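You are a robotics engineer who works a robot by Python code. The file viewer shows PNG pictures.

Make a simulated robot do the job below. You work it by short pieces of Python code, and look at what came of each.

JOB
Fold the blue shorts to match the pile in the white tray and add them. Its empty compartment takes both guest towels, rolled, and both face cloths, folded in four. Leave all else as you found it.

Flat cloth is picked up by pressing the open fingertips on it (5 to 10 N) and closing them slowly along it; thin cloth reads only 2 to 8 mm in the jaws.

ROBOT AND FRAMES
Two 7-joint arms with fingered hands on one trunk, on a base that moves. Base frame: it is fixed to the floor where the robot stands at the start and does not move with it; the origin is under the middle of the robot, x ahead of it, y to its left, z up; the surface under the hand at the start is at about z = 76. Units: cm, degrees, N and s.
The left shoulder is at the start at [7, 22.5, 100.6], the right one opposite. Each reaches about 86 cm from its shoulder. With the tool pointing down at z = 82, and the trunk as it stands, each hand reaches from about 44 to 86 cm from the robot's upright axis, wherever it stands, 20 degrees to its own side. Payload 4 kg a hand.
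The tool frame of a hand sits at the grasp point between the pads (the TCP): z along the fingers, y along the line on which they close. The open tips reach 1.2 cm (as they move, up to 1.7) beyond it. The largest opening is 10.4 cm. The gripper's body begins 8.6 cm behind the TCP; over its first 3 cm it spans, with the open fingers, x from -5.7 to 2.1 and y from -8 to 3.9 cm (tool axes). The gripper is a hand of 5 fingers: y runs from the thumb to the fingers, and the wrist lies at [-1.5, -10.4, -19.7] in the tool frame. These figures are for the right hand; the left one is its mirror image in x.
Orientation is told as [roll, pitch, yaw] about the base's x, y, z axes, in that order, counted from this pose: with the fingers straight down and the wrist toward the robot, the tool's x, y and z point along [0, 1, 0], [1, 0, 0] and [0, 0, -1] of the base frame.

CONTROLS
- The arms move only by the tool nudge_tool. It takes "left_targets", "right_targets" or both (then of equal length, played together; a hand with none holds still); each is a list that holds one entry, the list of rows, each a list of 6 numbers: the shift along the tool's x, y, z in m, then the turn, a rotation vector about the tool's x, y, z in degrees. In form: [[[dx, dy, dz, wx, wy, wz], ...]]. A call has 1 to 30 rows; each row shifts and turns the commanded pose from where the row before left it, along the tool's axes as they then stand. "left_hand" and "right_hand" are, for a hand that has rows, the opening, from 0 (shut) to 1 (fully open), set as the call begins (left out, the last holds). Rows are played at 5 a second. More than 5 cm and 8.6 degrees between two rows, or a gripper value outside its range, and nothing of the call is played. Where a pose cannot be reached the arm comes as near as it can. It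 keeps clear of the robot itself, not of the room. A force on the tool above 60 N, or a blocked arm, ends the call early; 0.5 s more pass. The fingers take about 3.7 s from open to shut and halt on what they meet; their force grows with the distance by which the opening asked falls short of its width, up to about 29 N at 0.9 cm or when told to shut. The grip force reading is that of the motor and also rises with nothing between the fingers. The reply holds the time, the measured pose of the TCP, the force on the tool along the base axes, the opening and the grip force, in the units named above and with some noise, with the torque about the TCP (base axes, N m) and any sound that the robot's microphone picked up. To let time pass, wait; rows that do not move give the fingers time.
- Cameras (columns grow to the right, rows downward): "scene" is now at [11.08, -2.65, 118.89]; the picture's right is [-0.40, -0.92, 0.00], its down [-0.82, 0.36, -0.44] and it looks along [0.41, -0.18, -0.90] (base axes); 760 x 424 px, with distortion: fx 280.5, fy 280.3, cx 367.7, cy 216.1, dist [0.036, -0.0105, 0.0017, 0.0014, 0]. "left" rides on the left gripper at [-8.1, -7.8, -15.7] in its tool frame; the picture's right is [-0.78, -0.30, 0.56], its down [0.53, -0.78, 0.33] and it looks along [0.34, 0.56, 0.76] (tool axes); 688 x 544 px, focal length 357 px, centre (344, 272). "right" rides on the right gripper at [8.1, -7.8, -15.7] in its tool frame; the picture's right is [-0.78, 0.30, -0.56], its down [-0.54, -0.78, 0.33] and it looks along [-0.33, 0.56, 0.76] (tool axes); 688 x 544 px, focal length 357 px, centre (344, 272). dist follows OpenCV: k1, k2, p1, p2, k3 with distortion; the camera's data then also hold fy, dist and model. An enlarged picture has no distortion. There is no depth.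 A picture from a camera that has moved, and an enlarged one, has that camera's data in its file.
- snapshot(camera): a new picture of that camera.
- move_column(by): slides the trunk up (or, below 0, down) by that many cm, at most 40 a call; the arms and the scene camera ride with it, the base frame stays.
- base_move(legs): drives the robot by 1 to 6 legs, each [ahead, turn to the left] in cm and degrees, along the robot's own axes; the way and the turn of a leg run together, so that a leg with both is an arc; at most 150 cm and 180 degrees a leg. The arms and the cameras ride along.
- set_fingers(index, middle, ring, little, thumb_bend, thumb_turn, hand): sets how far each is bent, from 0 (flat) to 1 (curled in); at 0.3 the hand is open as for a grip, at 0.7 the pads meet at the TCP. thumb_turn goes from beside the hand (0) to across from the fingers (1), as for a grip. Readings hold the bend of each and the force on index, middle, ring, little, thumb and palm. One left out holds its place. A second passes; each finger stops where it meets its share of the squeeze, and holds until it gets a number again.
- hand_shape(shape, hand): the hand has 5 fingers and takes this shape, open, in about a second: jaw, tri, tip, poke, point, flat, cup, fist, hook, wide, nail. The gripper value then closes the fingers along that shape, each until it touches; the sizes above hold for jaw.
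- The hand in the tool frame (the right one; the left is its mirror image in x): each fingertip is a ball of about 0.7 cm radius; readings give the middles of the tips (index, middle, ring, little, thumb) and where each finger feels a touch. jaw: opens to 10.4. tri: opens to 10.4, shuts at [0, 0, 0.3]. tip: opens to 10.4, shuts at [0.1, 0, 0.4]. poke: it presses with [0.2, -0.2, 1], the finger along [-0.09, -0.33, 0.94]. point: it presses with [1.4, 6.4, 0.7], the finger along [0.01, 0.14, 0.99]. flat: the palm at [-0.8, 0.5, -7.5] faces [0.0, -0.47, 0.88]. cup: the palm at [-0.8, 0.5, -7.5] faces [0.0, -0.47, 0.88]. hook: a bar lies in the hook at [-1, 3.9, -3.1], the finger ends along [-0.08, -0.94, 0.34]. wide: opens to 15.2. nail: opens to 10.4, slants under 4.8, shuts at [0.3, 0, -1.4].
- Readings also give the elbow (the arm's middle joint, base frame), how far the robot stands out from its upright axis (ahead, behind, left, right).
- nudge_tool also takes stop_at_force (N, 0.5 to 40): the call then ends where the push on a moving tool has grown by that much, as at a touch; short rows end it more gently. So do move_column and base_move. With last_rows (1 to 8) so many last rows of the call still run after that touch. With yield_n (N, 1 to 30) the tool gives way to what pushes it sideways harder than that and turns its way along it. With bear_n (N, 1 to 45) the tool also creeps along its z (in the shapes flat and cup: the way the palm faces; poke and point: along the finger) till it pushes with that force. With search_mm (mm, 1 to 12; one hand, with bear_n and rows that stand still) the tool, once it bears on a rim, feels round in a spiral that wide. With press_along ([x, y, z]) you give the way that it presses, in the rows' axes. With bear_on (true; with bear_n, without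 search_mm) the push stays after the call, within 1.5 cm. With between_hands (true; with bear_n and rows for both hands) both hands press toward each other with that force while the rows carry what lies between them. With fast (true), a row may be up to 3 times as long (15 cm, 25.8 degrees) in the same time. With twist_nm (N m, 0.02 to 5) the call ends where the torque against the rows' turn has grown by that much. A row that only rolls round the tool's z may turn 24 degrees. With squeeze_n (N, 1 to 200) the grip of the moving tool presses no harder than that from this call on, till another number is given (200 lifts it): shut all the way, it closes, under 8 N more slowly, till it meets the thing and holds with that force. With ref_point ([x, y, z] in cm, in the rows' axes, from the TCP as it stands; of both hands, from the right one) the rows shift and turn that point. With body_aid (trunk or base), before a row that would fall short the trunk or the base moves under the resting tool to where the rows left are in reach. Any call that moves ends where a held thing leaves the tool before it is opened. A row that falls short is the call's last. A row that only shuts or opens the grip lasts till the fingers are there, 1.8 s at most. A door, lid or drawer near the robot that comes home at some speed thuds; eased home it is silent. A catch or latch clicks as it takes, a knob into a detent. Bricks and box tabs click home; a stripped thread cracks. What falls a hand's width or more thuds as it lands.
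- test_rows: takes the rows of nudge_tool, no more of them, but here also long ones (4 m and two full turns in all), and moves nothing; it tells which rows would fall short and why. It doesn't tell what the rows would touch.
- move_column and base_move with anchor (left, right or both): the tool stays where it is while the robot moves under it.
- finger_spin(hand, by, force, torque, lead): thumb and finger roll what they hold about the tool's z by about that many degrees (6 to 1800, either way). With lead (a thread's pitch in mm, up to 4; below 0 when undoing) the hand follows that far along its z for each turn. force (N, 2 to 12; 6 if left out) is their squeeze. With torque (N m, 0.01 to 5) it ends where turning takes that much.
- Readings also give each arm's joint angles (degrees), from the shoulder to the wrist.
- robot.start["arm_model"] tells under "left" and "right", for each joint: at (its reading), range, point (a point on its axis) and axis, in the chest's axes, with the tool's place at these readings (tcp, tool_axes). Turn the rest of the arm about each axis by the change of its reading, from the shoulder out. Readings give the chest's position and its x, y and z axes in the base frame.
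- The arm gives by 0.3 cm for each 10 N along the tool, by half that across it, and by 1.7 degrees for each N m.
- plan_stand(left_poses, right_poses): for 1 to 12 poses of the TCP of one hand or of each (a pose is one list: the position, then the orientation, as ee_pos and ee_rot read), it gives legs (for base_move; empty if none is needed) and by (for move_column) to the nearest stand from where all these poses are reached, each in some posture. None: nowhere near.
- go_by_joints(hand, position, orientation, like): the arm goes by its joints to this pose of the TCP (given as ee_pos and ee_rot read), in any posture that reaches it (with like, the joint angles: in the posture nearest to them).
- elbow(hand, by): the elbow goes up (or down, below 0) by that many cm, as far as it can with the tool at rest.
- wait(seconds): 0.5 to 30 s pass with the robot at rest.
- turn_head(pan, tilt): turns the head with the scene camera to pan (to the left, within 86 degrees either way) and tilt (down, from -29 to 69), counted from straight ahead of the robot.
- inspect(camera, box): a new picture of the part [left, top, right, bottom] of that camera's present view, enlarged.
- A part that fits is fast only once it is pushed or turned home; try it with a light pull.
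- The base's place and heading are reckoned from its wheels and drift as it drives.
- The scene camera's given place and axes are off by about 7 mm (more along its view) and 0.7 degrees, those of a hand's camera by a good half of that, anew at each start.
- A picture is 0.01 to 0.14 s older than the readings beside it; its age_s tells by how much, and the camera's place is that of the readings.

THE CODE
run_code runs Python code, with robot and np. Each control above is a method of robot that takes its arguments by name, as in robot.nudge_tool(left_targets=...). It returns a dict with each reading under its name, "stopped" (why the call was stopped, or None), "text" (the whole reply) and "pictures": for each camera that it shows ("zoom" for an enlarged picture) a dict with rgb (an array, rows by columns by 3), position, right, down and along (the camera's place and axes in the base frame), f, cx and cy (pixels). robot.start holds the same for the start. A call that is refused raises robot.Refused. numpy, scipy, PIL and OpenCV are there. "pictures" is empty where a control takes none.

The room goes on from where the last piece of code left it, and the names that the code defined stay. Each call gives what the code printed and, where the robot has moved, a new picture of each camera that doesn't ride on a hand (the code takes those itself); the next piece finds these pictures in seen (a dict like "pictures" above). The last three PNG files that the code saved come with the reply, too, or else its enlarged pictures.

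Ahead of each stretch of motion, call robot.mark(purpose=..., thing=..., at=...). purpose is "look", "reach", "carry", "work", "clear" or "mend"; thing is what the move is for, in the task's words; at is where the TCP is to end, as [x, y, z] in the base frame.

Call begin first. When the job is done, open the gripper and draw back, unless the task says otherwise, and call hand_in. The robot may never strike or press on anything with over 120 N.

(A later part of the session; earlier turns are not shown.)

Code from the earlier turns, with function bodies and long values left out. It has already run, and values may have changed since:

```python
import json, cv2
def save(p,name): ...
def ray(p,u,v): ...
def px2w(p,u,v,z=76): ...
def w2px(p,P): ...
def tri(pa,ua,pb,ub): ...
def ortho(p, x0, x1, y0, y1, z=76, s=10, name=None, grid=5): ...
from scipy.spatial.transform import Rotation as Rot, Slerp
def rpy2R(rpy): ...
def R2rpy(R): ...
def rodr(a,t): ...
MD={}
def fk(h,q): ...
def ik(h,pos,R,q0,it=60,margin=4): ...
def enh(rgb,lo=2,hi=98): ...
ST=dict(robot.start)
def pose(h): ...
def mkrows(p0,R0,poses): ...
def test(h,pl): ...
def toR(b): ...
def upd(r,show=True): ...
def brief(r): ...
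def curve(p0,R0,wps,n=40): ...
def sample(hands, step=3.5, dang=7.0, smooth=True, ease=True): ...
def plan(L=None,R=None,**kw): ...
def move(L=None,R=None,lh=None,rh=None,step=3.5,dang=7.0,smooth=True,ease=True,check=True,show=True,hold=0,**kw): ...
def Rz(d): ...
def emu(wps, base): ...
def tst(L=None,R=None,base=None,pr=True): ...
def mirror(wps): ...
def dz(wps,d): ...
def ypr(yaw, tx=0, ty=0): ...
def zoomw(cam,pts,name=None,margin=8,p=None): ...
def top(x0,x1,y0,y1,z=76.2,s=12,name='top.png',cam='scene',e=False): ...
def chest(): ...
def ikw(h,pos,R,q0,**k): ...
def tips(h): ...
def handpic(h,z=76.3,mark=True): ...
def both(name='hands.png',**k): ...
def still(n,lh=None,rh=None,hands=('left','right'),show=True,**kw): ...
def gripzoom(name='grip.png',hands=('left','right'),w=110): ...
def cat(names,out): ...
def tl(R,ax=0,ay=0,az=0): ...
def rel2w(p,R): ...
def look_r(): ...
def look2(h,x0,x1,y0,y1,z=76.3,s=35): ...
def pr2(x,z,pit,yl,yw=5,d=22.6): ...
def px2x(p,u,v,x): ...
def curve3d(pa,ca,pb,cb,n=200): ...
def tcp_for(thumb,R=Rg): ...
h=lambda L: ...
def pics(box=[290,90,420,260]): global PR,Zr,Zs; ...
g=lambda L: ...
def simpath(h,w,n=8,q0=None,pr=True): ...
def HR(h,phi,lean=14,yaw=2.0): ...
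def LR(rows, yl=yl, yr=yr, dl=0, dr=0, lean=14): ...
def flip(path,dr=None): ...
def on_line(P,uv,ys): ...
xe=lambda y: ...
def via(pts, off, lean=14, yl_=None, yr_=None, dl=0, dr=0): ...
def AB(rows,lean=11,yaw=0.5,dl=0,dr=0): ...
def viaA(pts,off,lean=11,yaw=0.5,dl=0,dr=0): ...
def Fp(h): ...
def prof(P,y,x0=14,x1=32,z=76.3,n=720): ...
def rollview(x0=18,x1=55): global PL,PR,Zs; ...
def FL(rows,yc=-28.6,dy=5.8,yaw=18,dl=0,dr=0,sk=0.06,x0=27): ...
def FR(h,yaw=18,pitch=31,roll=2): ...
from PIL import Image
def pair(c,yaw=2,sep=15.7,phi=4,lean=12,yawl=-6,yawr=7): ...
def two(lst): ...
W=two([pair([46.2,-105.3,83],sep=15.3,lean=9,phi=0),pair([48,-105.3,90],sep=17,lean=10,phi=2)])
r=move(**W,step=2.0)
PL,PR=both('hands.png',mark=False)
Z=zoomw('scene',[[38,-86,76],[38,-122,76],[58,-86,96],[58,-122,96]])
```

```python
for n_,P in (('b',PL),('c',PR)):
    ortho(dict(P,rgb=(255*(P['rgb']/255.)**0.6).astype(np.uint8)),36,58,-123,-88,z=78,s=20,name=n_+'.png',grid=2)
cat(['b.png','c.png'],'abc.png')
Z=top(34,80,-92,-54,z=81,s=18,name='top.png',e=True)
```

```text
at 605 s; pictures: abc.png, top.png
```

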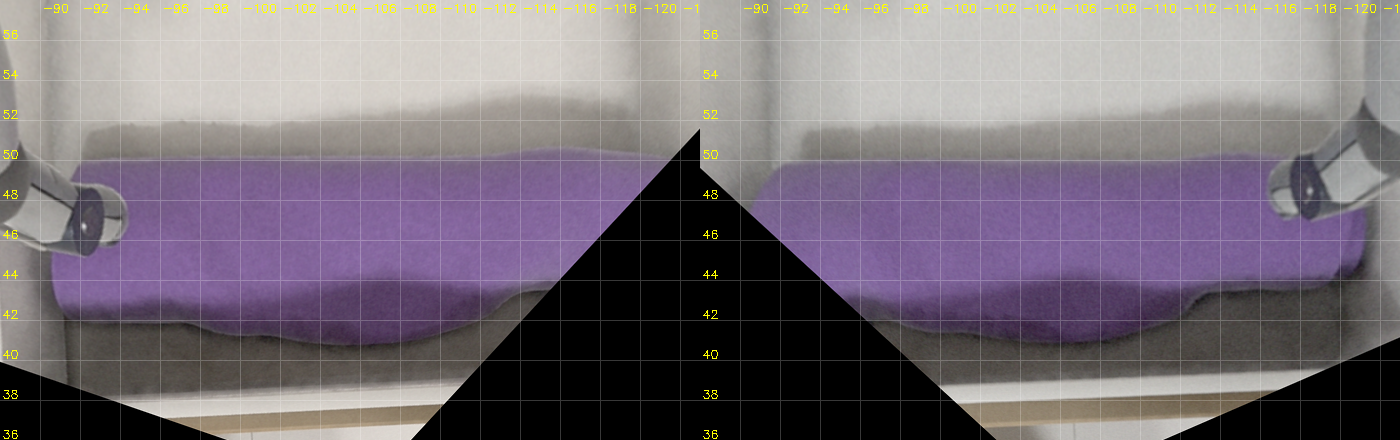

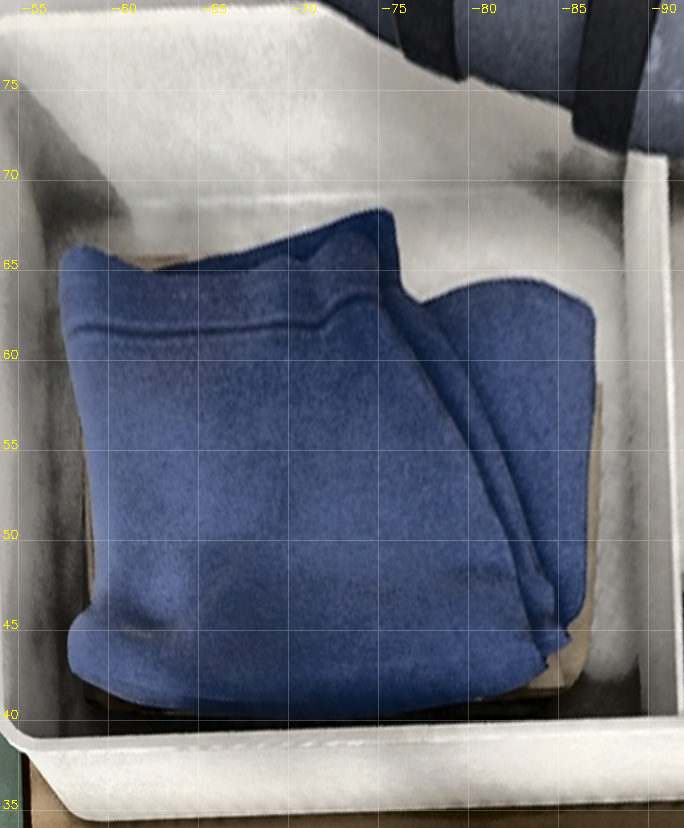

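```python
def rel(p,R=None,b=None):
    b=b if b is not None else ST['robot x, y, heading'];Q=Rz(b[2]);P=Q@np.array(p,float)+[b[0],b[1],0]
    return P if R is None else (P,Q@toR(R))
robot.mark(purpose='clear',thing='purple guest towel (rolled)',at=list(rel([48,14,98])))
wL=[rel([50,16,97],HR('left',15,12,5))];wR=[rel([48,-20,97],HR('right',20,12,10))]
simpath('left',wL);simpath('right',wR)
r=move(L=wL,R=wR,lh=0.62,rh=0.62,show=False)
upd(robot.turn_head(pan=80,tilt=32))
p=robot.snapshot(camera='scene')['pictures']['scene']
Image.fromarray(p['rgb']).resize((1520,848),Image.LANCZOS).save('s.png')
```

```text
[101.8  59.9 -92.9 135.8  48.2 -73.8  90.9] 0.0 elbow [ 40.2 -35.1 111.8]
[ 88.4  77.  -81.  138.2  52.3 -53.2  66.4] 0.0 elbow [  -8.9 -127.4  108.3]
t 609.4 stopped: None base [-2.5, -70.99, -23.2] chest z 108.14
  L [49.73, -75.99, 96.99] [-12.0, -15.0, -18.1] F [-0.9, -2.9, 2.3] open 6.34 grip 0.0 [0.0, 0.0, 0.0, 0.0, 0.1, 0.0]
  R [33.68, -108.3, 96.98] [11.8, -20.0, -13.1] F [1.1, -0.4, 0.3] open 6.64 grip 0.1 [0.1, 0.0, 0.0, 0.0, 0.0, 0.0]
at 609 s; pictures: scene, s.png
```

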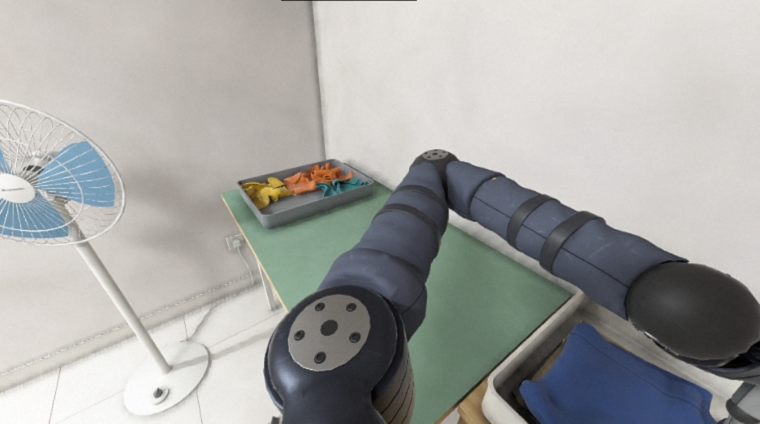

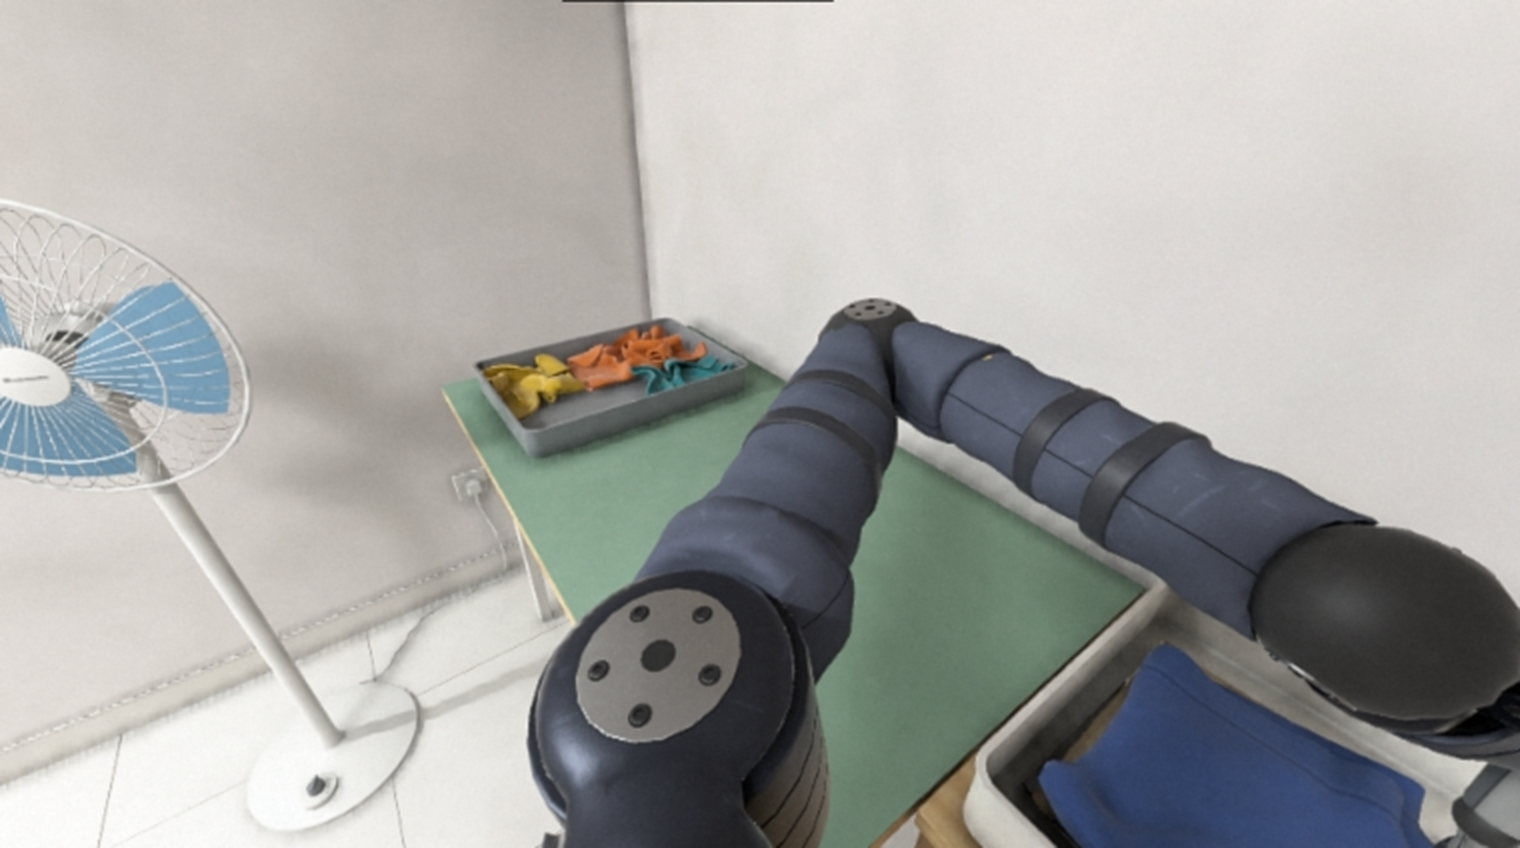

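```python
fb=px2w(p,167.5,370,3);print('fan base',fb,px2w(p,211,355,1),px2w(p,130,408,1),'wall',px2w(p,60,367,0),px2w(p,220,297,0))
o=np.array(p['position'])
for u,v in ((60,204),(125,195),(10,188),(50,112),(60,244),(3,102)):
    d=ray(p,u,v);d/=np.linalg.norm(d)
    print((u,v),[(o+d*(yy-o[1])/d[1]).round(0) for yy in (fb[1]-18,fb[1])])
z=robot.inspect(camera='scene',box=[232,148,380,230])['pictures']['zoom'];save(z,'z.png');ZB0=z
```

```text
fan base [-28.47009891  46.08237033   3.        ] [-11.43055397  44.57789448   1.        ] [-42.44938641  38.07541466   1.        ] wall [-70.75052367  78.36889035   0.        ] [-1.70873677 82.38805841  0.        ]
(60, 204) [array([-22.,  28.,  96.]), array([-28.,  46.,  89.])]
(125, 195) [array([-10.,  28.,  95.]), array([-13.,  46.,  88.])]
(10, 188) [array([-28.,  28., 102.]), array([-35.,  46.,  97.])]
(50, 112) [array([-15.,  28., 117.]), array([-19.,  46., 114.])]
(60, 244) [array([-27.,  28.,  86.]), array([-33.,  46.,  77.])]
(3, 102) [array([-21.,  28., 120.]), array([-26.,  46., 118.])]
at 609 s; pictures: z.png
```

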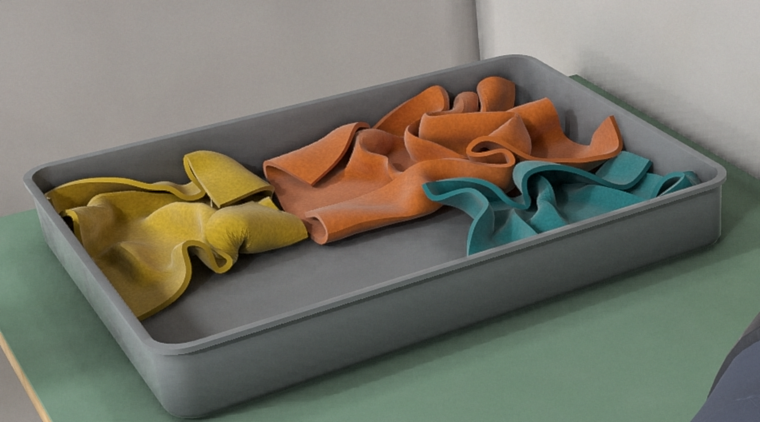

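```python
robot.mark(purpose='reach',thing='face cloths in the grey bin',at=[40,5,97])
r=upd(robot.base_move(legs=[[-2,-58],[-58,0],[9,86]]))
upd(robot.turn_head(pan=42,tilt=48),False)
p=robot.snapshot(camera='scene')['pictures']['scene']
ZB=top(20,74,15,58,z=78,s=18,name='top.png',e=False);save(ZB,'z.png');print(ZB['position'],ST['left_elbow'])
```

```text
t 616.6 stopped: stopped in leg 2: the robot was blocked (the scanner: something stands in the base's way); the commanded pose is now the measured one base [-4.69, -60.92, -81.3] chest z 108.14
  L [18.77, -107.67, 96.98] [-12.0, -15.0, -76.0] F [-2.6, 0.6, 3.7] open 6.34 grip 0.0 [0.0, 0.2, 0.1, 0.1, 0.0, 0.0]
  R [-17.15, -111.34, 96.98] [11.8, -20.0, -71.0] F [-0.5, -0.5, -0.2] open 6.64 grip 0.0 [0.1, 0.1, 0.1, 0.1, 0.0, 0.0]
  > stops so far: 1
  > stopped in leg 2: the robot was blocked (the scanner: something stands in the base's way); the commanded pose is now the measured one
[  2.39 -71.21 128.52] [48.4, -78.0, 111.5]
at 618 s; pictures: scene, top.png, z.png
```

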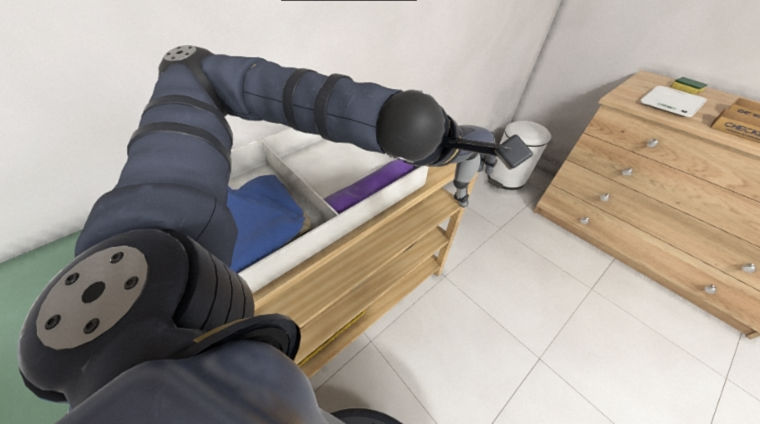

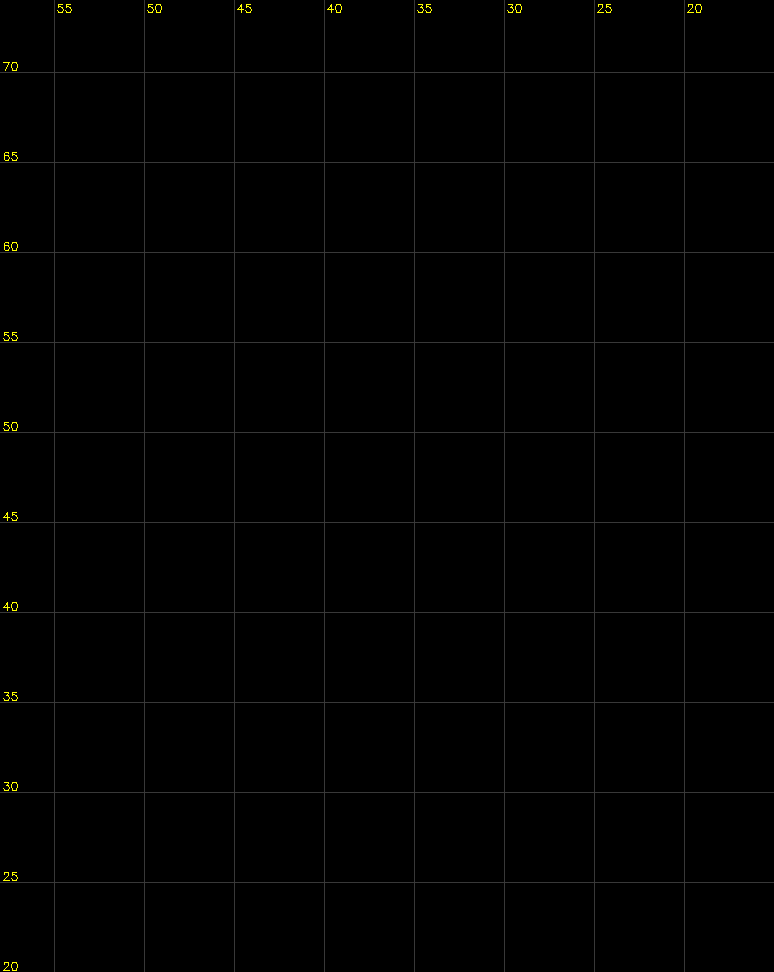

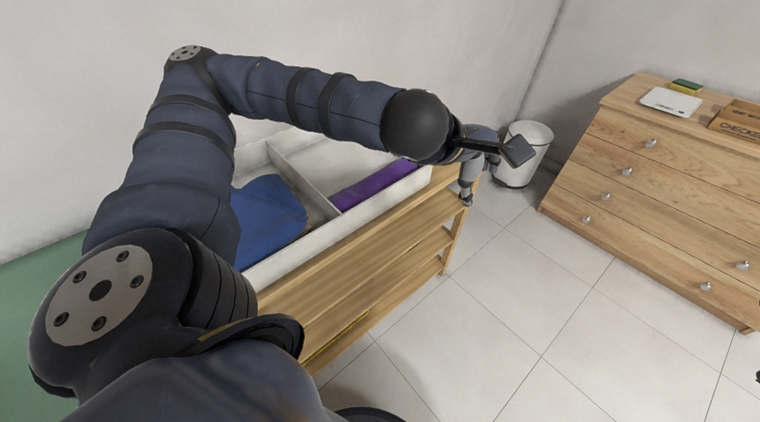

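```python
r=upd(robot.base_move(legs=[[0,25],[-14,-8],[-43,-10],[6,60],[16,19]]))
if not r['stopped']:
    ZB=top(20,74,15,58,z=78,s=18,name='top.png',e=False);save(ZB,'z.png');print(ZB['position'],ST['left_elbow'])
```

```text
t 620.2 stopped: stopped in leg 1: the robot was blocked (the scanner: something stands in the base's way); the commanded pose is now the measured one base [-5.07, -60.59, -80.4] chest z 108.14
  L [19.51, -107.29, 96.98] [-12.0, -15.0, -75.1] F [-3.2, 0.0, 4.0] open 6.34 grip 0.0 [0.1, 0.0, 0.0, 0.1, 0.0, 0.0]
  R [-16.34, -111.53, 96.98] [11.8, -20.0, -70.1] F [-0.3, -0.4, -0.1] open 6.64 grip 0.1 [0.0, 0.1, 0.1, 0.0, 0.1, 0.1]
  > stops so far: 2
  > stopped in leg 1: the robot was blocked (the scanner: something stands in the base's way); the commanded pose is now the measured one
at 620 s; pictures: scene
```

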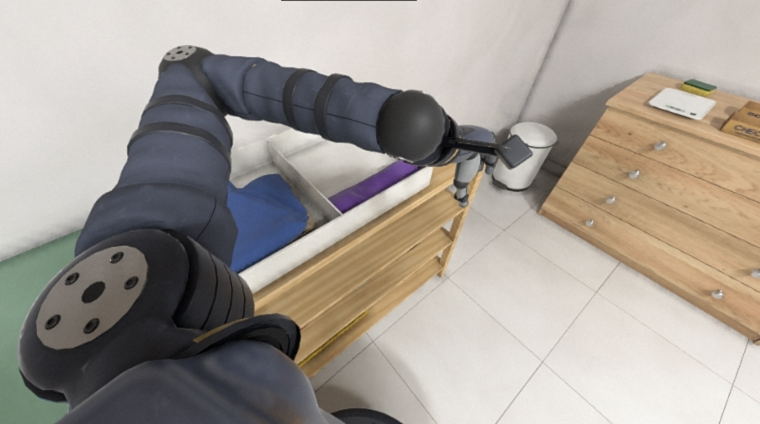

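```python
r=upd(robot.base_move(legs=[[11,0],[0,26],[-24,-8],[-43,-16],[5,62],[17,21]]))
if not r['stopped']:
    ZB=top(20,74,15,58,z=78,s=18,name='top.png',e=False);save(ZB,'z.png');print(ZB['position'],ST['left_elbow'])
```

```text
t 630.8 stopped: None base [-10.98, -16.48, 5.5] chest z 108.14
  L [37.14, 4.34, 97.04] [-12.0, -15.0, 10.6] F [0.6, -2.3, 3.7] open 6.34 grip 0.1 [0.1, 0.1, 0.1, 0.0, 0.0, 0.0]
  R [38.63, -31.74, 97.02] [11.8, -20.1, 15.6] F [0.6, 0.3, 0.4] open 6.64 grip 0.0 [0.0, 0.0, 0.0, 0.0, 0.0, 0.0]
  > stops so far: 2
[ -0.25  -9.88 128.53] [9.3, 35.7, 111.4]
at 631 s; pictures: scene, top.png, z.png
```

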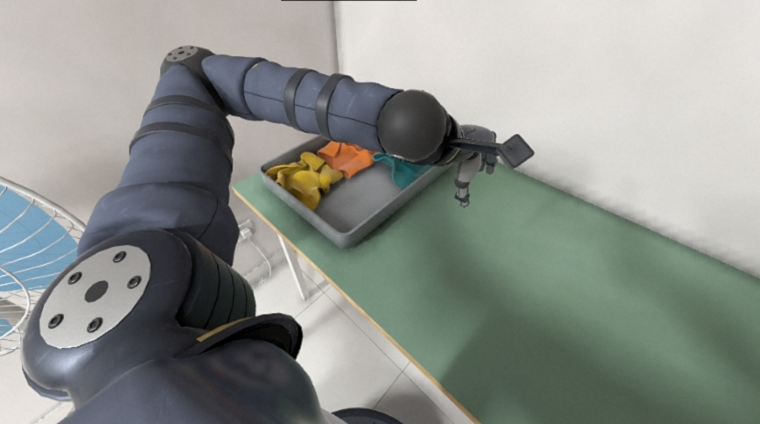

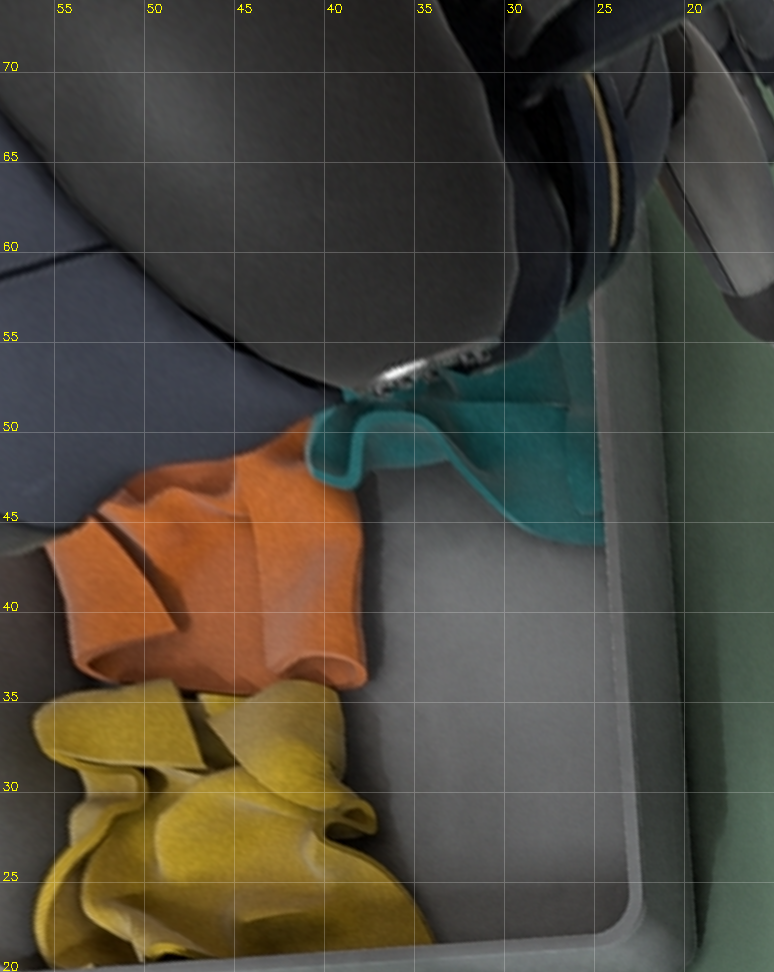

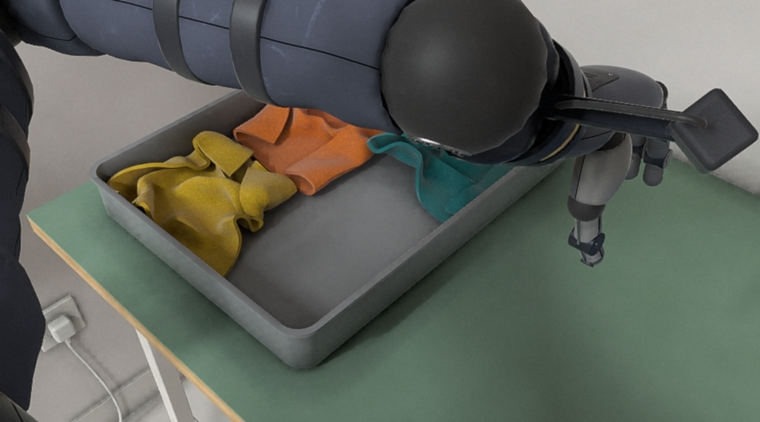

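```python
p=robot.snapshot(camera='scene')['pictures']['scene']
def edgefit(p,ys,x0=8,x1=24,z=76.1):
    out=[]
    for y in ys:
        xs=np.arange(x0,x1,0.05);P=np.stack([xs,np.full_like(xs,y),np.full_like(xs,z)],-1)
        uv=w2px(p,P).astype(np.float32)
        c=cv2.remap(p['rgb'],uv[None,:,0],uv[None,:,1],cv2.INTER_LINEAR)[0].astype(float)
        g=(c[:,1]-c[:,0])/(c.sum(1)+1)
        ok=g>0.02
        if ok[-1] and not ok[0]:
            i=len(ok)-1-np.argmax(~ok[::-1]);out.append((y,xs[i]))
    out=np.array(out);print(out.round(2).tolist());k=np.polyfit(out[:,0],out[:,1],1);print(k);return k
k=edgefit(p,range(-12,50,5))
ZY=zoomw('scene',[[19,31,77],[19,58,77],[39,31,80],[39,58,82]],name='z.png',margin=3)
ZY2=zoomw('scene',[[28,44,77],[28,58,77],[39,44,80],[39,58,82]],name='z2.png',margin=3)
```

```text
[[-12.0, 15.85], [-7.0, 15.5], [-2.0, 15.15], [3.0, 14.9], [8.0, 14.6], [13.0, 14.3], [18.0, 14.0], [23.0, 23.45]]
[ 0.10202381 15.40761905]
at 631 s; pictures: z.png, z2.png
```

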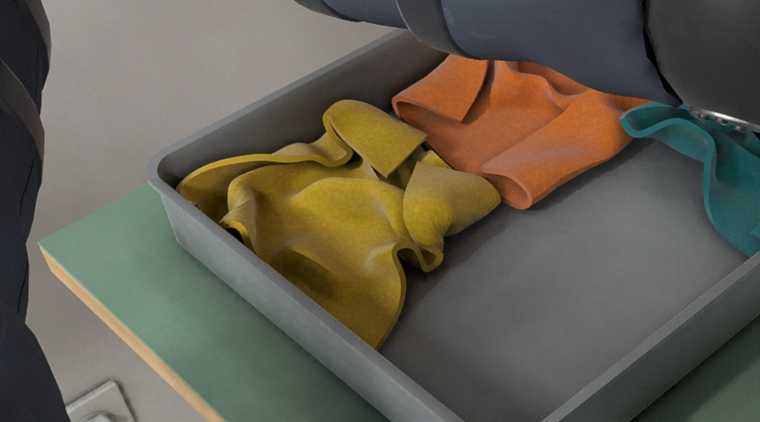

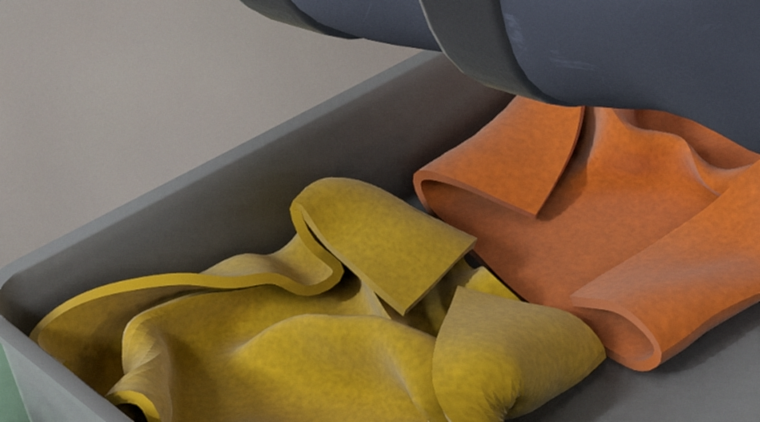

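```python
def xe(y): return 15.07-0.061*y
for yaw in (0,45,80):
    print(yaw);simpath('left',[([33,25,95],HR('left',10,10,yaw*0.6)),([31,45,90],HR('left',5,10,yaw)),([31,47,78],HR('left',5,10,yaw))])
o=np.array(p['position'])
for u,v in ((85,240),(60,205),(20,180),(20,350)):
    d=ray(p,u,v);d/=np.linalg.norm(d)
    print((u,v),[(o+d*(yy-o[1])/d[1]).round(0) for yy in (25,35,45)])
Z3=robot.inspect(camera='scene',box=[296,148,346,184])['pictures']['zoom'];Image.fromarray(enh(Z3['rgb'])).save('z.png')
```

```text
0
[100.8  94.8 -92.6 121.5  83.1 -50.5  27.3] 0.0 elbow [ -9.9  39.4 107.9]
[ 99.3  95.4 -98.3  84.5 112.4 -53.8 -20.8] 0.0 elbow [-10.3  39.3 107.7]
[  90.3   89.9 -112.7   75.1  134.4  -36.8  -43.1] 0.01 elbow [ -7.3  39.5 107.4]
45
[101.   90.5 -92.6 131.3  56.4 -67.7  71.1] 0.0 elbow [ -7.5  39.5 108.4]
[ 97.6  98.5 -96.6 105.9  61.2 -57.2  58.1] 0.0 elbow [-12.   39.  107.5]
[  88.8   94.3 -110.2   98.    49.5  -36.6   71. ] 0.0 elbow [ -9.8  39.4 107.5]
80
[101.1  81.4 -93.2 133.4  49.  -88.6  96. ] 0.0 elbow [ -2.3  39.3 109.4]
[ 96.9  88.7 -97.  108.2  47.4 -84.7  99.2] 0.0 elbow [ -6.5  39.6 108.2]
[  85.9   85.5 -107.1  101.    39.1  -67.9  111.7] 0.0 elbow [ -4.7  39.5 107.3]
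(85, 240) [array([-10.,  25., 104.]), array([-13.,  35.,  96.]), array([-16.,  45.,  89.])]
(60, 205) [array([ -9.,  25., 108.]), array([-12.,  35., 103.]), array([-14.,  45.,  97.])]
(20, 180) [array([-10.,  25., 112.]), array([-12.,  35., 107.]), array([-15.,  45., 102.])]
(20, 350) [array([-22.,  25.,  94.]), array([-29.,  35.,  84.]), array([-35.,  45.,  74.])]
at 631 s; pictures: z.png
```

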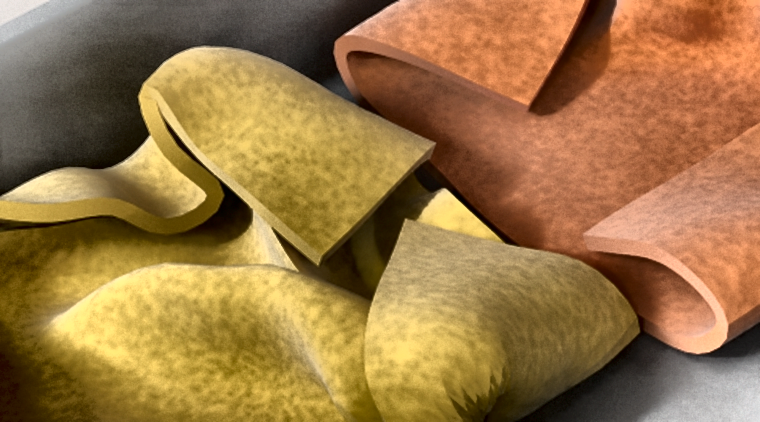

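```python
robot.mark(purpose='reach',thing='yellow face cloth, corner',at=[31.5,47,79.5])
r=upd(robot.base_move(legs=[[6,-14]]),False);print(r['stopped'],r['robot x, y, heading'])
upd(robot.hand_shape(shape='tri',hand='left'),False)
wL=[([38,18,95],HR('left',20,10,40)),([32,38,88.5],HR('left',30,8,78))]
simpath('left',wL+[([31.5,47,79.5],HR('left',40,8,78))]);tst(L=wL)
```

```text
None [-5.23, -16.8, -8.9]
[ 46.4  99.7 -37.2 140.   55.1 -86.9  94.5] 5.55 elbow [  8.4  37.1 112.3]
[ -5.9 128.5 -45.3 139.7  27.5 -83.4 162.7] 0.0 elbow [ 12.9  30.3 127.3]
[-18.7 109.  -48.9 119.3   7.6 -89.3 167. ] 0.0 elbow [ 14.5  35.1 116.6]
left hand would fall short: row 1, 2 (row 1: joint 4 at its end (1 is at the shoulder); short by 20.6 cm and 33.0 degrees; another posture of the arm reaches the last pose; with body_aid the robot looks for a place from which the rows are in reach)
at 634 s; pictures: scene
```

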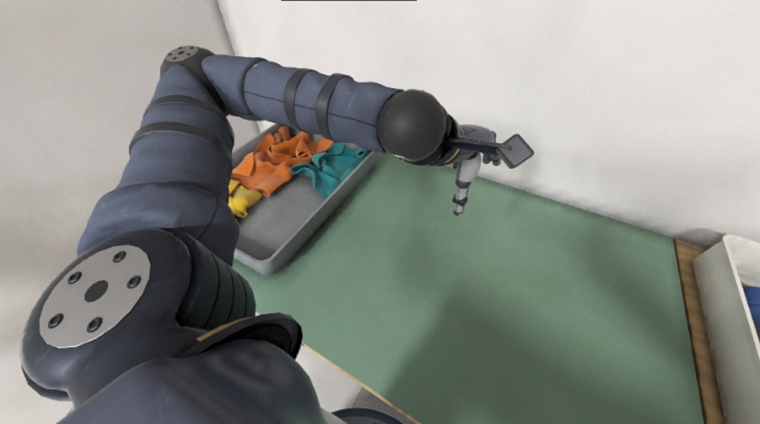

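```python
print(ST['left_joint angles'],ST['left_elbow'],pose('left')[0])
for yaw,phi in ((40,30),(40,15),(15,30),(55,15)):
    print(yaw,phi)
    wL=[([47,15,95],HR('left',15,10,yaw*0.4)),([40,34,92],HR('left',phi,8,yaw*0.9)),([31,43,87],HR('left',phi,8,yaw))]
    simpath('left',wL+[([31.5,46.5,79.5],HR('left',phi,8,yaw))]);tst(L=wL)
```

```text
[100.4, 59.9, -91.2, 135.9, 48.3, -74.6, 90.4] [27.4, 28.9, 111.4] [46.76 -8.29 97.01]
40 30
[ 99.7  95.8 -93.2 135.1  48.8 -66.   74.5] 0.0 elbow [  9.2  37.3 107.8]
[  98.5  125.7 -105.   135.2   18.3  -51.    81.1] 0.0 elbow [ -7.5  34.8 105. ]
[  95.6  143.  -110.7  126.5   13.   -28.8   78.6] 0.02 elbow [-16.   29.4 105. ]
[ 108.1  141.9 -124.   113.5    3.7  -21.3   77.9] 0.0 elbow [-14.3  29.5  99.3]
every row is in reach
40 15
[ 99.7  95.8 -93.2 135.1  48.8 -66.   74.5] 0.0 elbow [  9.2  37.3 107.8]
[ 97.7 120.7 -94.9 128.9  46.9 -58.9  65.6] 0.0 elbow [ -4.8  35.8 105.9]
[  94.6  137.9 -101.2  122.4   50.2  -40.2   52.2] 0.0 elbow [-13.8  31.3 105.9]
[ 101.2  134.7 -115.5  111.1   42.6  -30.4   52.3] 0.02 elbow [-11.9  32.2 103. ]
every row is in reach
15 30
[ 99.6  99.2 -92.9 132.1  56.9 -55.8  60. ] 0.0 elbow [  7.3  37.5 107.5]
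[  94.3  130.5 -100.9  124.5   55.8  -20.4   37.5] 0.01 elbow [-10.1  33.6 106.3]
[  61.4  134.7 -105.   111.2   63.5   20.2   35.9] 0.0 elbow [ -9.9  32.  118.2]
[  69.1  124.2 -118.6   97.6   63.9   27.5   32.7] 0.03 elbow [ -6.4  34.9 113.4]
every row is in reach
55 15
[ 99.8  93.1 -93.4 136.3  45.6 -72.9  82. ] 0.0 elbow [ 10.7  37.1 108.1]
[ 97.6 115.3 -95.5 131.5  39.  -73.7  82.6] 0.0 elbow [ -1.9  36.7 106.3]
[  95.3  134.4 -102.4  127.3   34.9  -55.8   76.1] 0.0 elbow [-12.1  32.4 105.7]
[ 101.   131.8 -117.4  116.3   24.2  -45.7   80.3] 0.02 elbow [-10.5  33.1 103.3]
every row is in reach
at 637 s; pictures: scene
```

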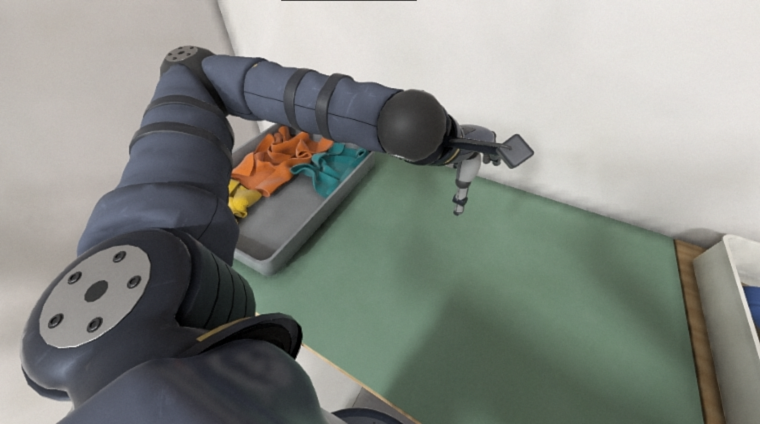

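```python
print([ (j['range']) for j in robot.start['arm_model']['left']['joints']] if 'joints' in robot.start['arm_model']['left'] else robot.start['arm_model']['left'])
t=robot.test_rows(left_targets=[mkrows(*pose('left'),[(p_,toR(o_)) for p_,o_ in wL])]);print(t['text'])
```

```text
{'at': [100.12, 22.55, -72.62, 91.53, 65.22, -96.43, 63.76], 'range': [[-66.0, 170.0], [-23.0, 147.0], [-147.0, 147.0], [2.0, 144.0], [-164.0, 164.0], [-115.0, 115.0], [-172.0, 172.0]], 'point': [[6.98, 15.51, 0.01], [6.98, 22.51, 0.01], [15.98, 26.31, 1.61], [37.6, 33.41, 6.08], [42.24, 25.28, 9.94], [48.22, 6.5, 17.4], [51.54, 6.5, 13.02]], 'axis': [[0.0, -1.0, 0.0001], [-0.1759, 0.0001, 0.9844], [-0.9091, -0.3835, -0.1624], [0.2807, -0.276, -0.9193], [-0.2834, 0.8912, -0.3541], [-0.7149, -0.4424, -0.5414], [-0.6034, -0.0008, 0.7974]], 'slides': [False, False, False, False, False, False, False], 'tcp': [58.7, 5.01, -2.3], 'tool_axes': [[-0.0007, 1.0, 0.0004], [1.0, 0.0007, 0.002], [0.002, 0.0004, -1.0]]}
every row is in reach
left fingertips at the last pose, as now bent (base frame): [[35.0, 47.2, 88.3], [33.6, 48.2, 88.1], [27.2, 43.2, 91.7], [26.0, 43.6, 92.2], [27.8, 38.3, 85.2]]
at 640 s; pictures: scene
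```

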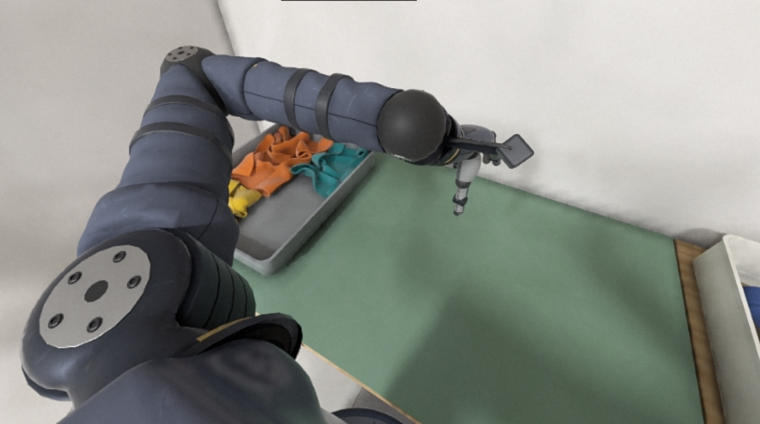

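```python
def chestb(base=None,dz=0):
    c,C=chest()
    if base is not None:
        b0=ST['robot x, y, heading'];Q=Rz(base[2]-b0[2]);c=Q@(c-[b0[0],b0[1],0])+[base[0],base[1],0];C=Q@C
    return c+[0,0,dz],C
def swivel(h,pos,R,q0,base=None,dz=0,n=40,st=0.09):
    c,C=chestb(base,dz);pc=C.T@(np.array(pos,float)-c);Rc=C.T@toR(R)
    q,e,P=ik(h,pc,Rc,np.radians(q0),it=200);out=[]
    if e>0.1:return out
    for sg in (1,-1):
        qq=q.copy();prev=None;seq=[]
        for k in range(n):
            p_,R_,P,A=fk(h,qq);J=np.r_[np.cross(A,p_-P).T,20*A.T];v=np.linalg.svd(J)[2][-1]
            if prev is None: v=v*np.sign(v[0] if abs(v[0])>1e-3 else v[2])*sg
            elif v@prev<0: v=-v
            prev=v;q2,e,P=ik(h,pc,Rc,qq+st*v)
            if e>0.1 or np.linalg.norm(q2-qq)<0.3*st:break
            qq=q2;seq.append((np.degrees(qq).round(0),(P[3]@C.T+c).round(0)))
        out=(seq[::-1]+out) if sg==1 else out+seq
    return out
def jpath(h,q1,n=8,base=None,dz=0,q0=None):
    c,C=chestb(base,dz);q0=np.array(q0 if q0 is not None else ST[h+'_joint angles'])
    for t in np.linspace(0,1,n+1):
        p_,R_,P,A=fk(h,np.radians(q0+(np.array(q1)-q0)*t));print('tcp',(C@p_+c).round(0),'elbow',(C@P[3]+c).round(0),'wrist',(C@P[5]+c).round(0))
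for dz in (12,):
  for yaw,phi in ((40,30),(60,30)):
    print(dz,yaw,phi)
    for q,e in swivel('left',[31.5,46.5,79.5],HR('left',phi,8,yaw),[60,90,-60,100,10,-30,60],dz=dz)[::5]:print(q,e)
```

```text
12 40 30
12 60 30
[  75.   98. -143.  104.  -22.  -68.  160.] [  7.  38. 119.]
[  56.   95. -126.  104.  -20.  -69.  163.] [  9.  37. 120.]
[  33.   95. -106.  104.  -20.  -70.  166.] [ 10.  37. 120.]
[ 14.  94. -88. 104. -19. -70. 167.] [ 10.  37. 121.]
at 640 s; pictures: none, as the robot has not moved
```

```python
from scipy.optimize import least_squares
def ike(h,pos,R,elb,base=None,dz=0,q0=None,tries=8,we=0.02,seed=0):
    c,C=chestb(base,dz);pc=C.T@(np.array(pos,float)-c);Rc=C.T@toR(R);ec=C.T@(np.array(elb,float)-c)
    m=MD[h];lo=m['rng'][:,0]+0.08;hi=m['rng'][:,1]-0.08;rs=np.random.RandomState(seed);res=[]
    def f(q):
        p_,R_,P,A=fk(h,q);return np.r_[p_-pc,20*Rot.from_matrix(Rc@R_.T).as_rotvec(),we*(P[3]-ec)]
    for k in range(tries):
        s=np.radians(q0) if (q0 is not None and k==0) else np.radians([50,40,-60,100,0,-40,50])+rs.randn(7)*0.6
        s=least_squares(f,np.clip(s,lo+1e-3,hi-1e-3),bounds=(lo,hi),max_nfev=60)
        if np.linalg.norm(s.fun[:6])<0.15:
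            q=np.degrees(s.x).round(0)
            if not any(np.abs(q-a[0]).max()<8 for a in res):res.append((q,(C@fk(h,s.x)[2][3]+c).round(0),round(s.cost,3)))
        if q0 is not None and res and tries==1:break
    return sorted(res,key=lambda a:a[2])
for dz in (0,12):
  for yaw,phi in ((40,30),(60,30),(40,10)):
    print(dz,yaw,phi)
    for a in ike('left',[31.5,46.5,79.5],HR('left',phi,8,yaw),[3,15,82+dz],dz=dz)[:3]:print('   ',a)
```

```text
0 40 30
    (array([-11.,  11.,  77., 114.,  44., -59., -19.]), array([ 1., 14., 77.]), np.float64(0.007))
    (array([ 109.,  142., -124.,  113.,    6.,  -21.,   75.]), array([-14.,  29.,  99.]), np.float64(0.158))
    (array([ -16.,  119.,  -74.,  113.,  -42.,  -66., -167.]), array([ 14.,  33., 122.]), np.float64(0.409))
0 60 30
    (array([-14.,   9.,  65., 120.,  10., -54.,  17.]), array([-1., 13., 77.]), np.float64(0.01))
    (array([ 120.,  142., -130.,  120.,   -5.,  -51.,   84.]), array([-12.,  29.,  94.]), np.float64(0.115))
    (array([ -35.,  125.,  -55.,  120.,  -11.,  -71., -167.]), array([ 21.,  30., 122.]), np.float64(0.428))
0 40 10
    (array([ -8.,  24.,  74., 109.,  35., -84.,  -8.]), array([ 4., 20., 79.]), np.float64(0.007))
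    (array([ 130.,  142., -115.,  109.,   52.,  -55.,   24.]), array([-10.,  29.,  91.]), np.float64(0.087))
    (array([ 35., 123., -91., 109., 159.,  16., -28.]), array([  1.,  34., 121.]), np.float64(0.386))
12 40 30
    (array([-14.,   6.,  71.,  98.,  54., -40., -35.]), array([-1., 11., 88.]), np.float64(0.013))
12 60 30
    (array([-19.,   5.,  57., 104.,   2., -31.,  26.]), array([-4., 11., 89.]), np.float64(0.018))
    (array([  75.,   98., -142.,  104.,  -22.,  -68.,  160.]), array([  7.,  37., 119.]), np.float64(0.234))
12 40 10
    (array([-11.,  15.,  70.,  97.,  36., -64., -15.]), array([ 2., 16., 89.]), np.float64(0.005))
    (array([ 130.,  142., -133.,   97.,   44.,  -34.,   28.]), array([ -9.,  28., 103.]), np.float64(0.082))
    (array([ 123.,  137., -136.,   97.,   40.,  -28.,   41.]), array([ -9.,  31., 106.]), np.float64(0.117))
at 640 s; pictures: none, as the robot has not moved
```

```python
Rl=HR('left',30,8,55)
s=ike('left',[30,41,88],Rl,[0,11,90],dz=12);print(s)
jpath('left',s[0][0],dz=12)
s2=ike('left',[47,-8.3,109],pose('left')[1],[20,15,90],dz=12);print(s2)
```

```text
[(array([-18.,  -2.,  64., 125.,  15., -47.,   9.]), array([-4.,  7., 88.]), np.float64(0.007)), (array([ 113.,  142., -139.,  125.,  -19.,  -50.,   99.]), array([-14.,  29., 109.]), np.float64(0.173)), (array([ -49.,  121.,  -46.,  125.,  -14.,  -84., -167.]), array([ 23.,  31., 130.]), np.float64(0.498))]
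tcp [ 47.  -8. 109.] elbow [ 27.  29. 123.] wrist [ 32.  -2. 125.]
tcp [ 46. -16. 113.] elbow [ 31.  26. 119.] wrist [ 32.  -5. 126.]
tcp [ 46. -20. 118.] elbow [ 32.  23. 113.] wrist [ 32.  -5. 127.]
tcp [ 47. -20. 123.] elbow [ 31.  19. 106.] wrist [ 33.  -3. 128.]
tcp [ 52. -14. 125.] elbow [ 28.  17. 100.] wrist [ 35.   1. 126.]
tcp [ 56.  -3. 121.] elbow [23. 14. 94.] wrist [ 36.   8. 121.]
tcp [ 57.  12. 111.] elbow [15. 12. 89.] wrist [ 35.  15. 113.]
tcp [48. 28. 98.] elbow [ 6.  9. 87.] wrist [ 28.  23. 105.]
tcp [30. 41. 88.] elbow [-4.  7. 88.] wrist [16. 28. 99.]
[(array([  40.,   24.,  -18.,  135.,   25., -110.,   45.]), array([28., 14., 98.]), np.float64(0.027))]
at 640 s; pictures: none, as the robot has not moved
```

```python
upd(robot.move_column(by=12),False)
wL=[([47,8,101],HR('left',36,8,18))]
q=simpath('left',wL)
r=move(L=wL,lh=0.5,show=False);print(r['left_joint angles'],r['left_elbow'])
r=upd(robot.elbow(hand='left',by=-24));print(r['left_joint angles'],r['left_elbow'])
wL=[([41,28,94],HR('left',33,8,40)),([30,41,88],Rl)]
simpath('left',wL+[([31.5,46.5,79.5],HR('left',35,8,55))]);tst(L=wL)
```

```text
[ 32.7  74.5 -54.6 140.   -7.8 -81.6  97.1] 2.16 elbow [ 16.8  34.4 112.1]
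NOT MOVED: left hand would fall short: row 4, 5, 6 (row 4: joint 4 at its end (1 is at the shoulder); short by 1.9 cm and 3.0 degrees; the last pose is in reach with the trunk moved by 5.0 cm; with body_aid the robot looks for a place from which the rows are in reach)
left fingertips at the last pose, as now bent (base frame): [[51.9, 8.7, 104.4], [51.4, 10.4, 104.2], [42.5, 10.0, 104.8], [41.7, 11.0, 105.1], [42.5, 6.6, 97.5]]
Traceback (most recent call last):
  File "code199", line 5, in <module>
    r=move(L=wL,lh=0.5,show=False);print(r['left_joint angles'],r['left_elbow'])
  File "code11", line 50, in move
    print('NOT MOVED:',t['text'][:900]);raise RuntimeError('reach')
                                        ^^^^^^^^^^^^^^^^^^^^^^^^^^^
RuntimeError: reach
at 644 s; pictures: scene
```

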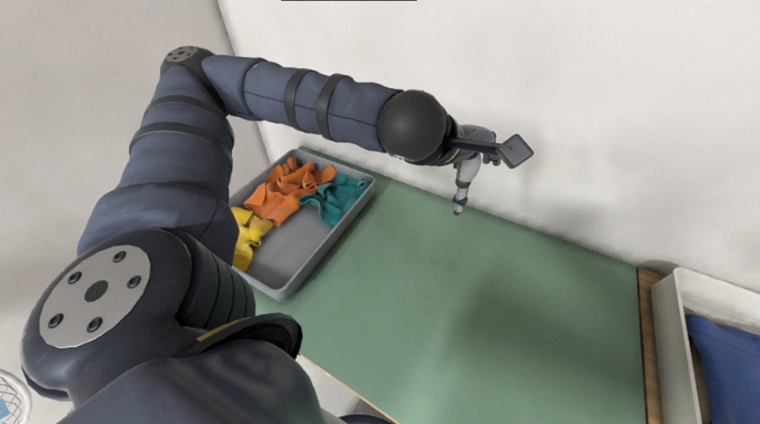

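```python
wL=[([54,12,96],HR('left',33,8,18))]
q=simpath('left',wL)
r=move(L=wL,lh=0.5,show=False);print(r['left_joint angles'],r['left_elbow'])
r=upd(robot.elbow(hand='left',by=-22));print(r['left_joint angles'],r['left_elbow'])
wL=[([43,30,92],HR('left',32,8,40)),([30,41,88],Rl)]
simpath('left',wL+[([31.5,46.5,79.5],HR('left',35,8,55))]);tst(L=wL)
```

```text
[  78.3   77.6 -106.   126.4   -5.5  -67.8  111.6] 0.0 elbow [ 18.9  34.6 117.8]
[78.4, 77.9, -105.7, 126.7, -5.3, -67.8, 111.4] [18.8, 34.6, 117.7]
t 651.6 stopped: None base [-5.23, -16.8, -8.9] chest z 120.16
  L [53.95, 12.04, 96.12] [-8.0, -33.1, 18.1] F [0.5, 1.0, 2.7] open 5.16 grip 0.0 [0.1, 0.0, 0.1, 0.0, 0.1, 0.0]
  R [39.33, -43.59, 108.98] [11.8, -20.0, 1.3] F [-0.3, 0.4, -0.3] open 6.64 grip 0.1 [0.0, 0.0, 0.1, 0.0, 0.0, 0.1]
  > stops so far: 2
[-1.6, 44.5, -3.7, 126.6, -4.6, -63.4, 59.4] [10.3, 27.0, 96.5]
[-35.6  38.6  27.7 128.7  -9.8 -56.6  68.8] 0.0 elbow [-4.4 27.6 98.7]
[-52.5  23.8  44.2 125.1 -10.6 -45.   73.3] 0.0 elbow [-14.7  22.4 101. ]
[-38.4  19.   41.5 101.9 -27.3 -25.1  77. ] 0.0 elbow [-10.5  19.1  95.1]
every row is in reach
at 652 s; pictures: scene
```

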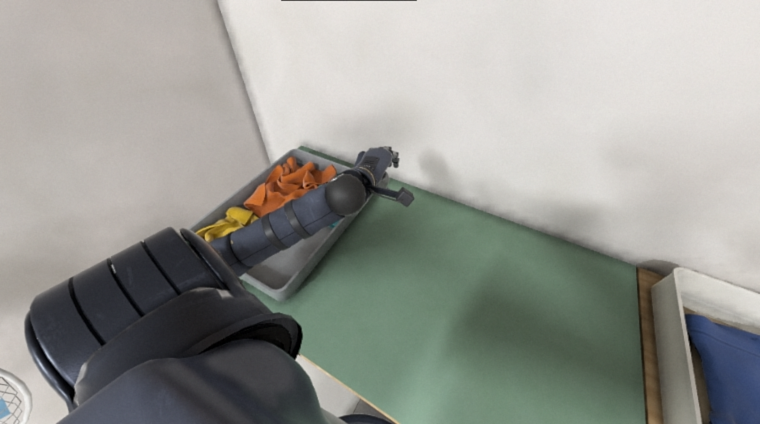

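```python
for e in ([10,18,90],[12,12,88]):
    s=ike('left',*pose('left'),e,q0=ST['left_joint angles'],tries=1);print(s)
    simpath('left',wL+[([31.5,46.5,79.5],HR('left',35,8,55))],q0=s[0][0])
```

```text
[(array([ -1.,  24.,   7., 127.,  -3., -62.,  36.]), array([ 9., 18., 90.]), np.float64(0.0))]
[-23.5  20.5  33.3 128.7  -3.6 -54.   42.1] 0.0 elbow [-3.2 18.6 91.5]
[-38.6  11.6  50.6 125.1   0.5 -43.3  46. ] 0.0 elbow [-12.1  15.5  94.4]
[-29.5  10.6  49.7 102.   -8.3 -21.1  45.9] 0.0 elbow [-8.  14.2 91.6]
[(array([  2.,  13.,  14., 127.,  -2., -61.,  21.]), array([ 9., 12., 88.]), np.float64(0.001))]
[-16.2  10.7  38.  128.7   0.5 -53.7  26.3] 0.0 elbow [-0.9 12.9 88.8]
[-29.9   5.1  55.7 125.1   7.3 -44.1  29.5] 0.0 elbow [-9.  11.4 91.2]
[-24.7   6.8  54.3 102.    3.8 -20.9  27.8] 0.0 elbow [-6.1 11.9 90.1]
at 652 s; pictures: none, as the robot has not moved
```

```python
r=upd(robot.elbow(hand='left',by=-8),False);print(r['left_joint angles'],r['left_elbow'])
r=move(L=[([48,23,94],HR('left',32,8,30)),([39,35,91],HR('left',31,8,46))],show=False);print(r['left_joint angles'],r['left_elbow'])
if r['left_elbow'][1]<19:
    r=move(L=[([31,41.5,88],Rl)]);print(r['left_joint angles'],r['left_elbow'])
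PL,im=handpic('left',z=79);Image.fromarray((255*(im/255.)**0.8).astype(np.uint8)).save('l.png')
ZS=zoomw('scene',[[26,40,77],[26,57,77],[39,40,80],[39,57,82]],name='z.png',margin=3)
```

```text
[0.6, 16.7, 11.6, 126.6, -2.0, -61.6, 26.0] [9.2, 13.8, 88.7]
[-22.5, 12.1, 44.7, 127.6, 2.8, -51.7, 30.7] [-4.1, 14.4, 90.1]
t 656.8 stopped: None base [-5.23, -16.81, -8.9] chest z 120.13
  L [31.07, 41.5, 88.06] [-7.8, -30.2, 54.7] F [2.1, 0.6, 1.1] open 5.16 grip 0.0 [0.0, 0.0, 0.0, 0.0, 0.0, 0.0]
  R [39.34, -43.58, 109.0] [11.8, -20.0, 1.3] F [0.3, -0.7, -0.2] open 6.64 grip 0.1 [0.0, 0.1, 0.0, 0.1, 0.0, 0.0]
  > left joints allow a turn about the tool's z of: [40.0, -360.0]
  > stops so far: 2
[-32.7, 9.8, 52.8, 123.8, 3.8, -44.2, 37.3] [-9.7, 14.1, 92.3]
at 657 s; pictures: scene, l.png, z.png
```

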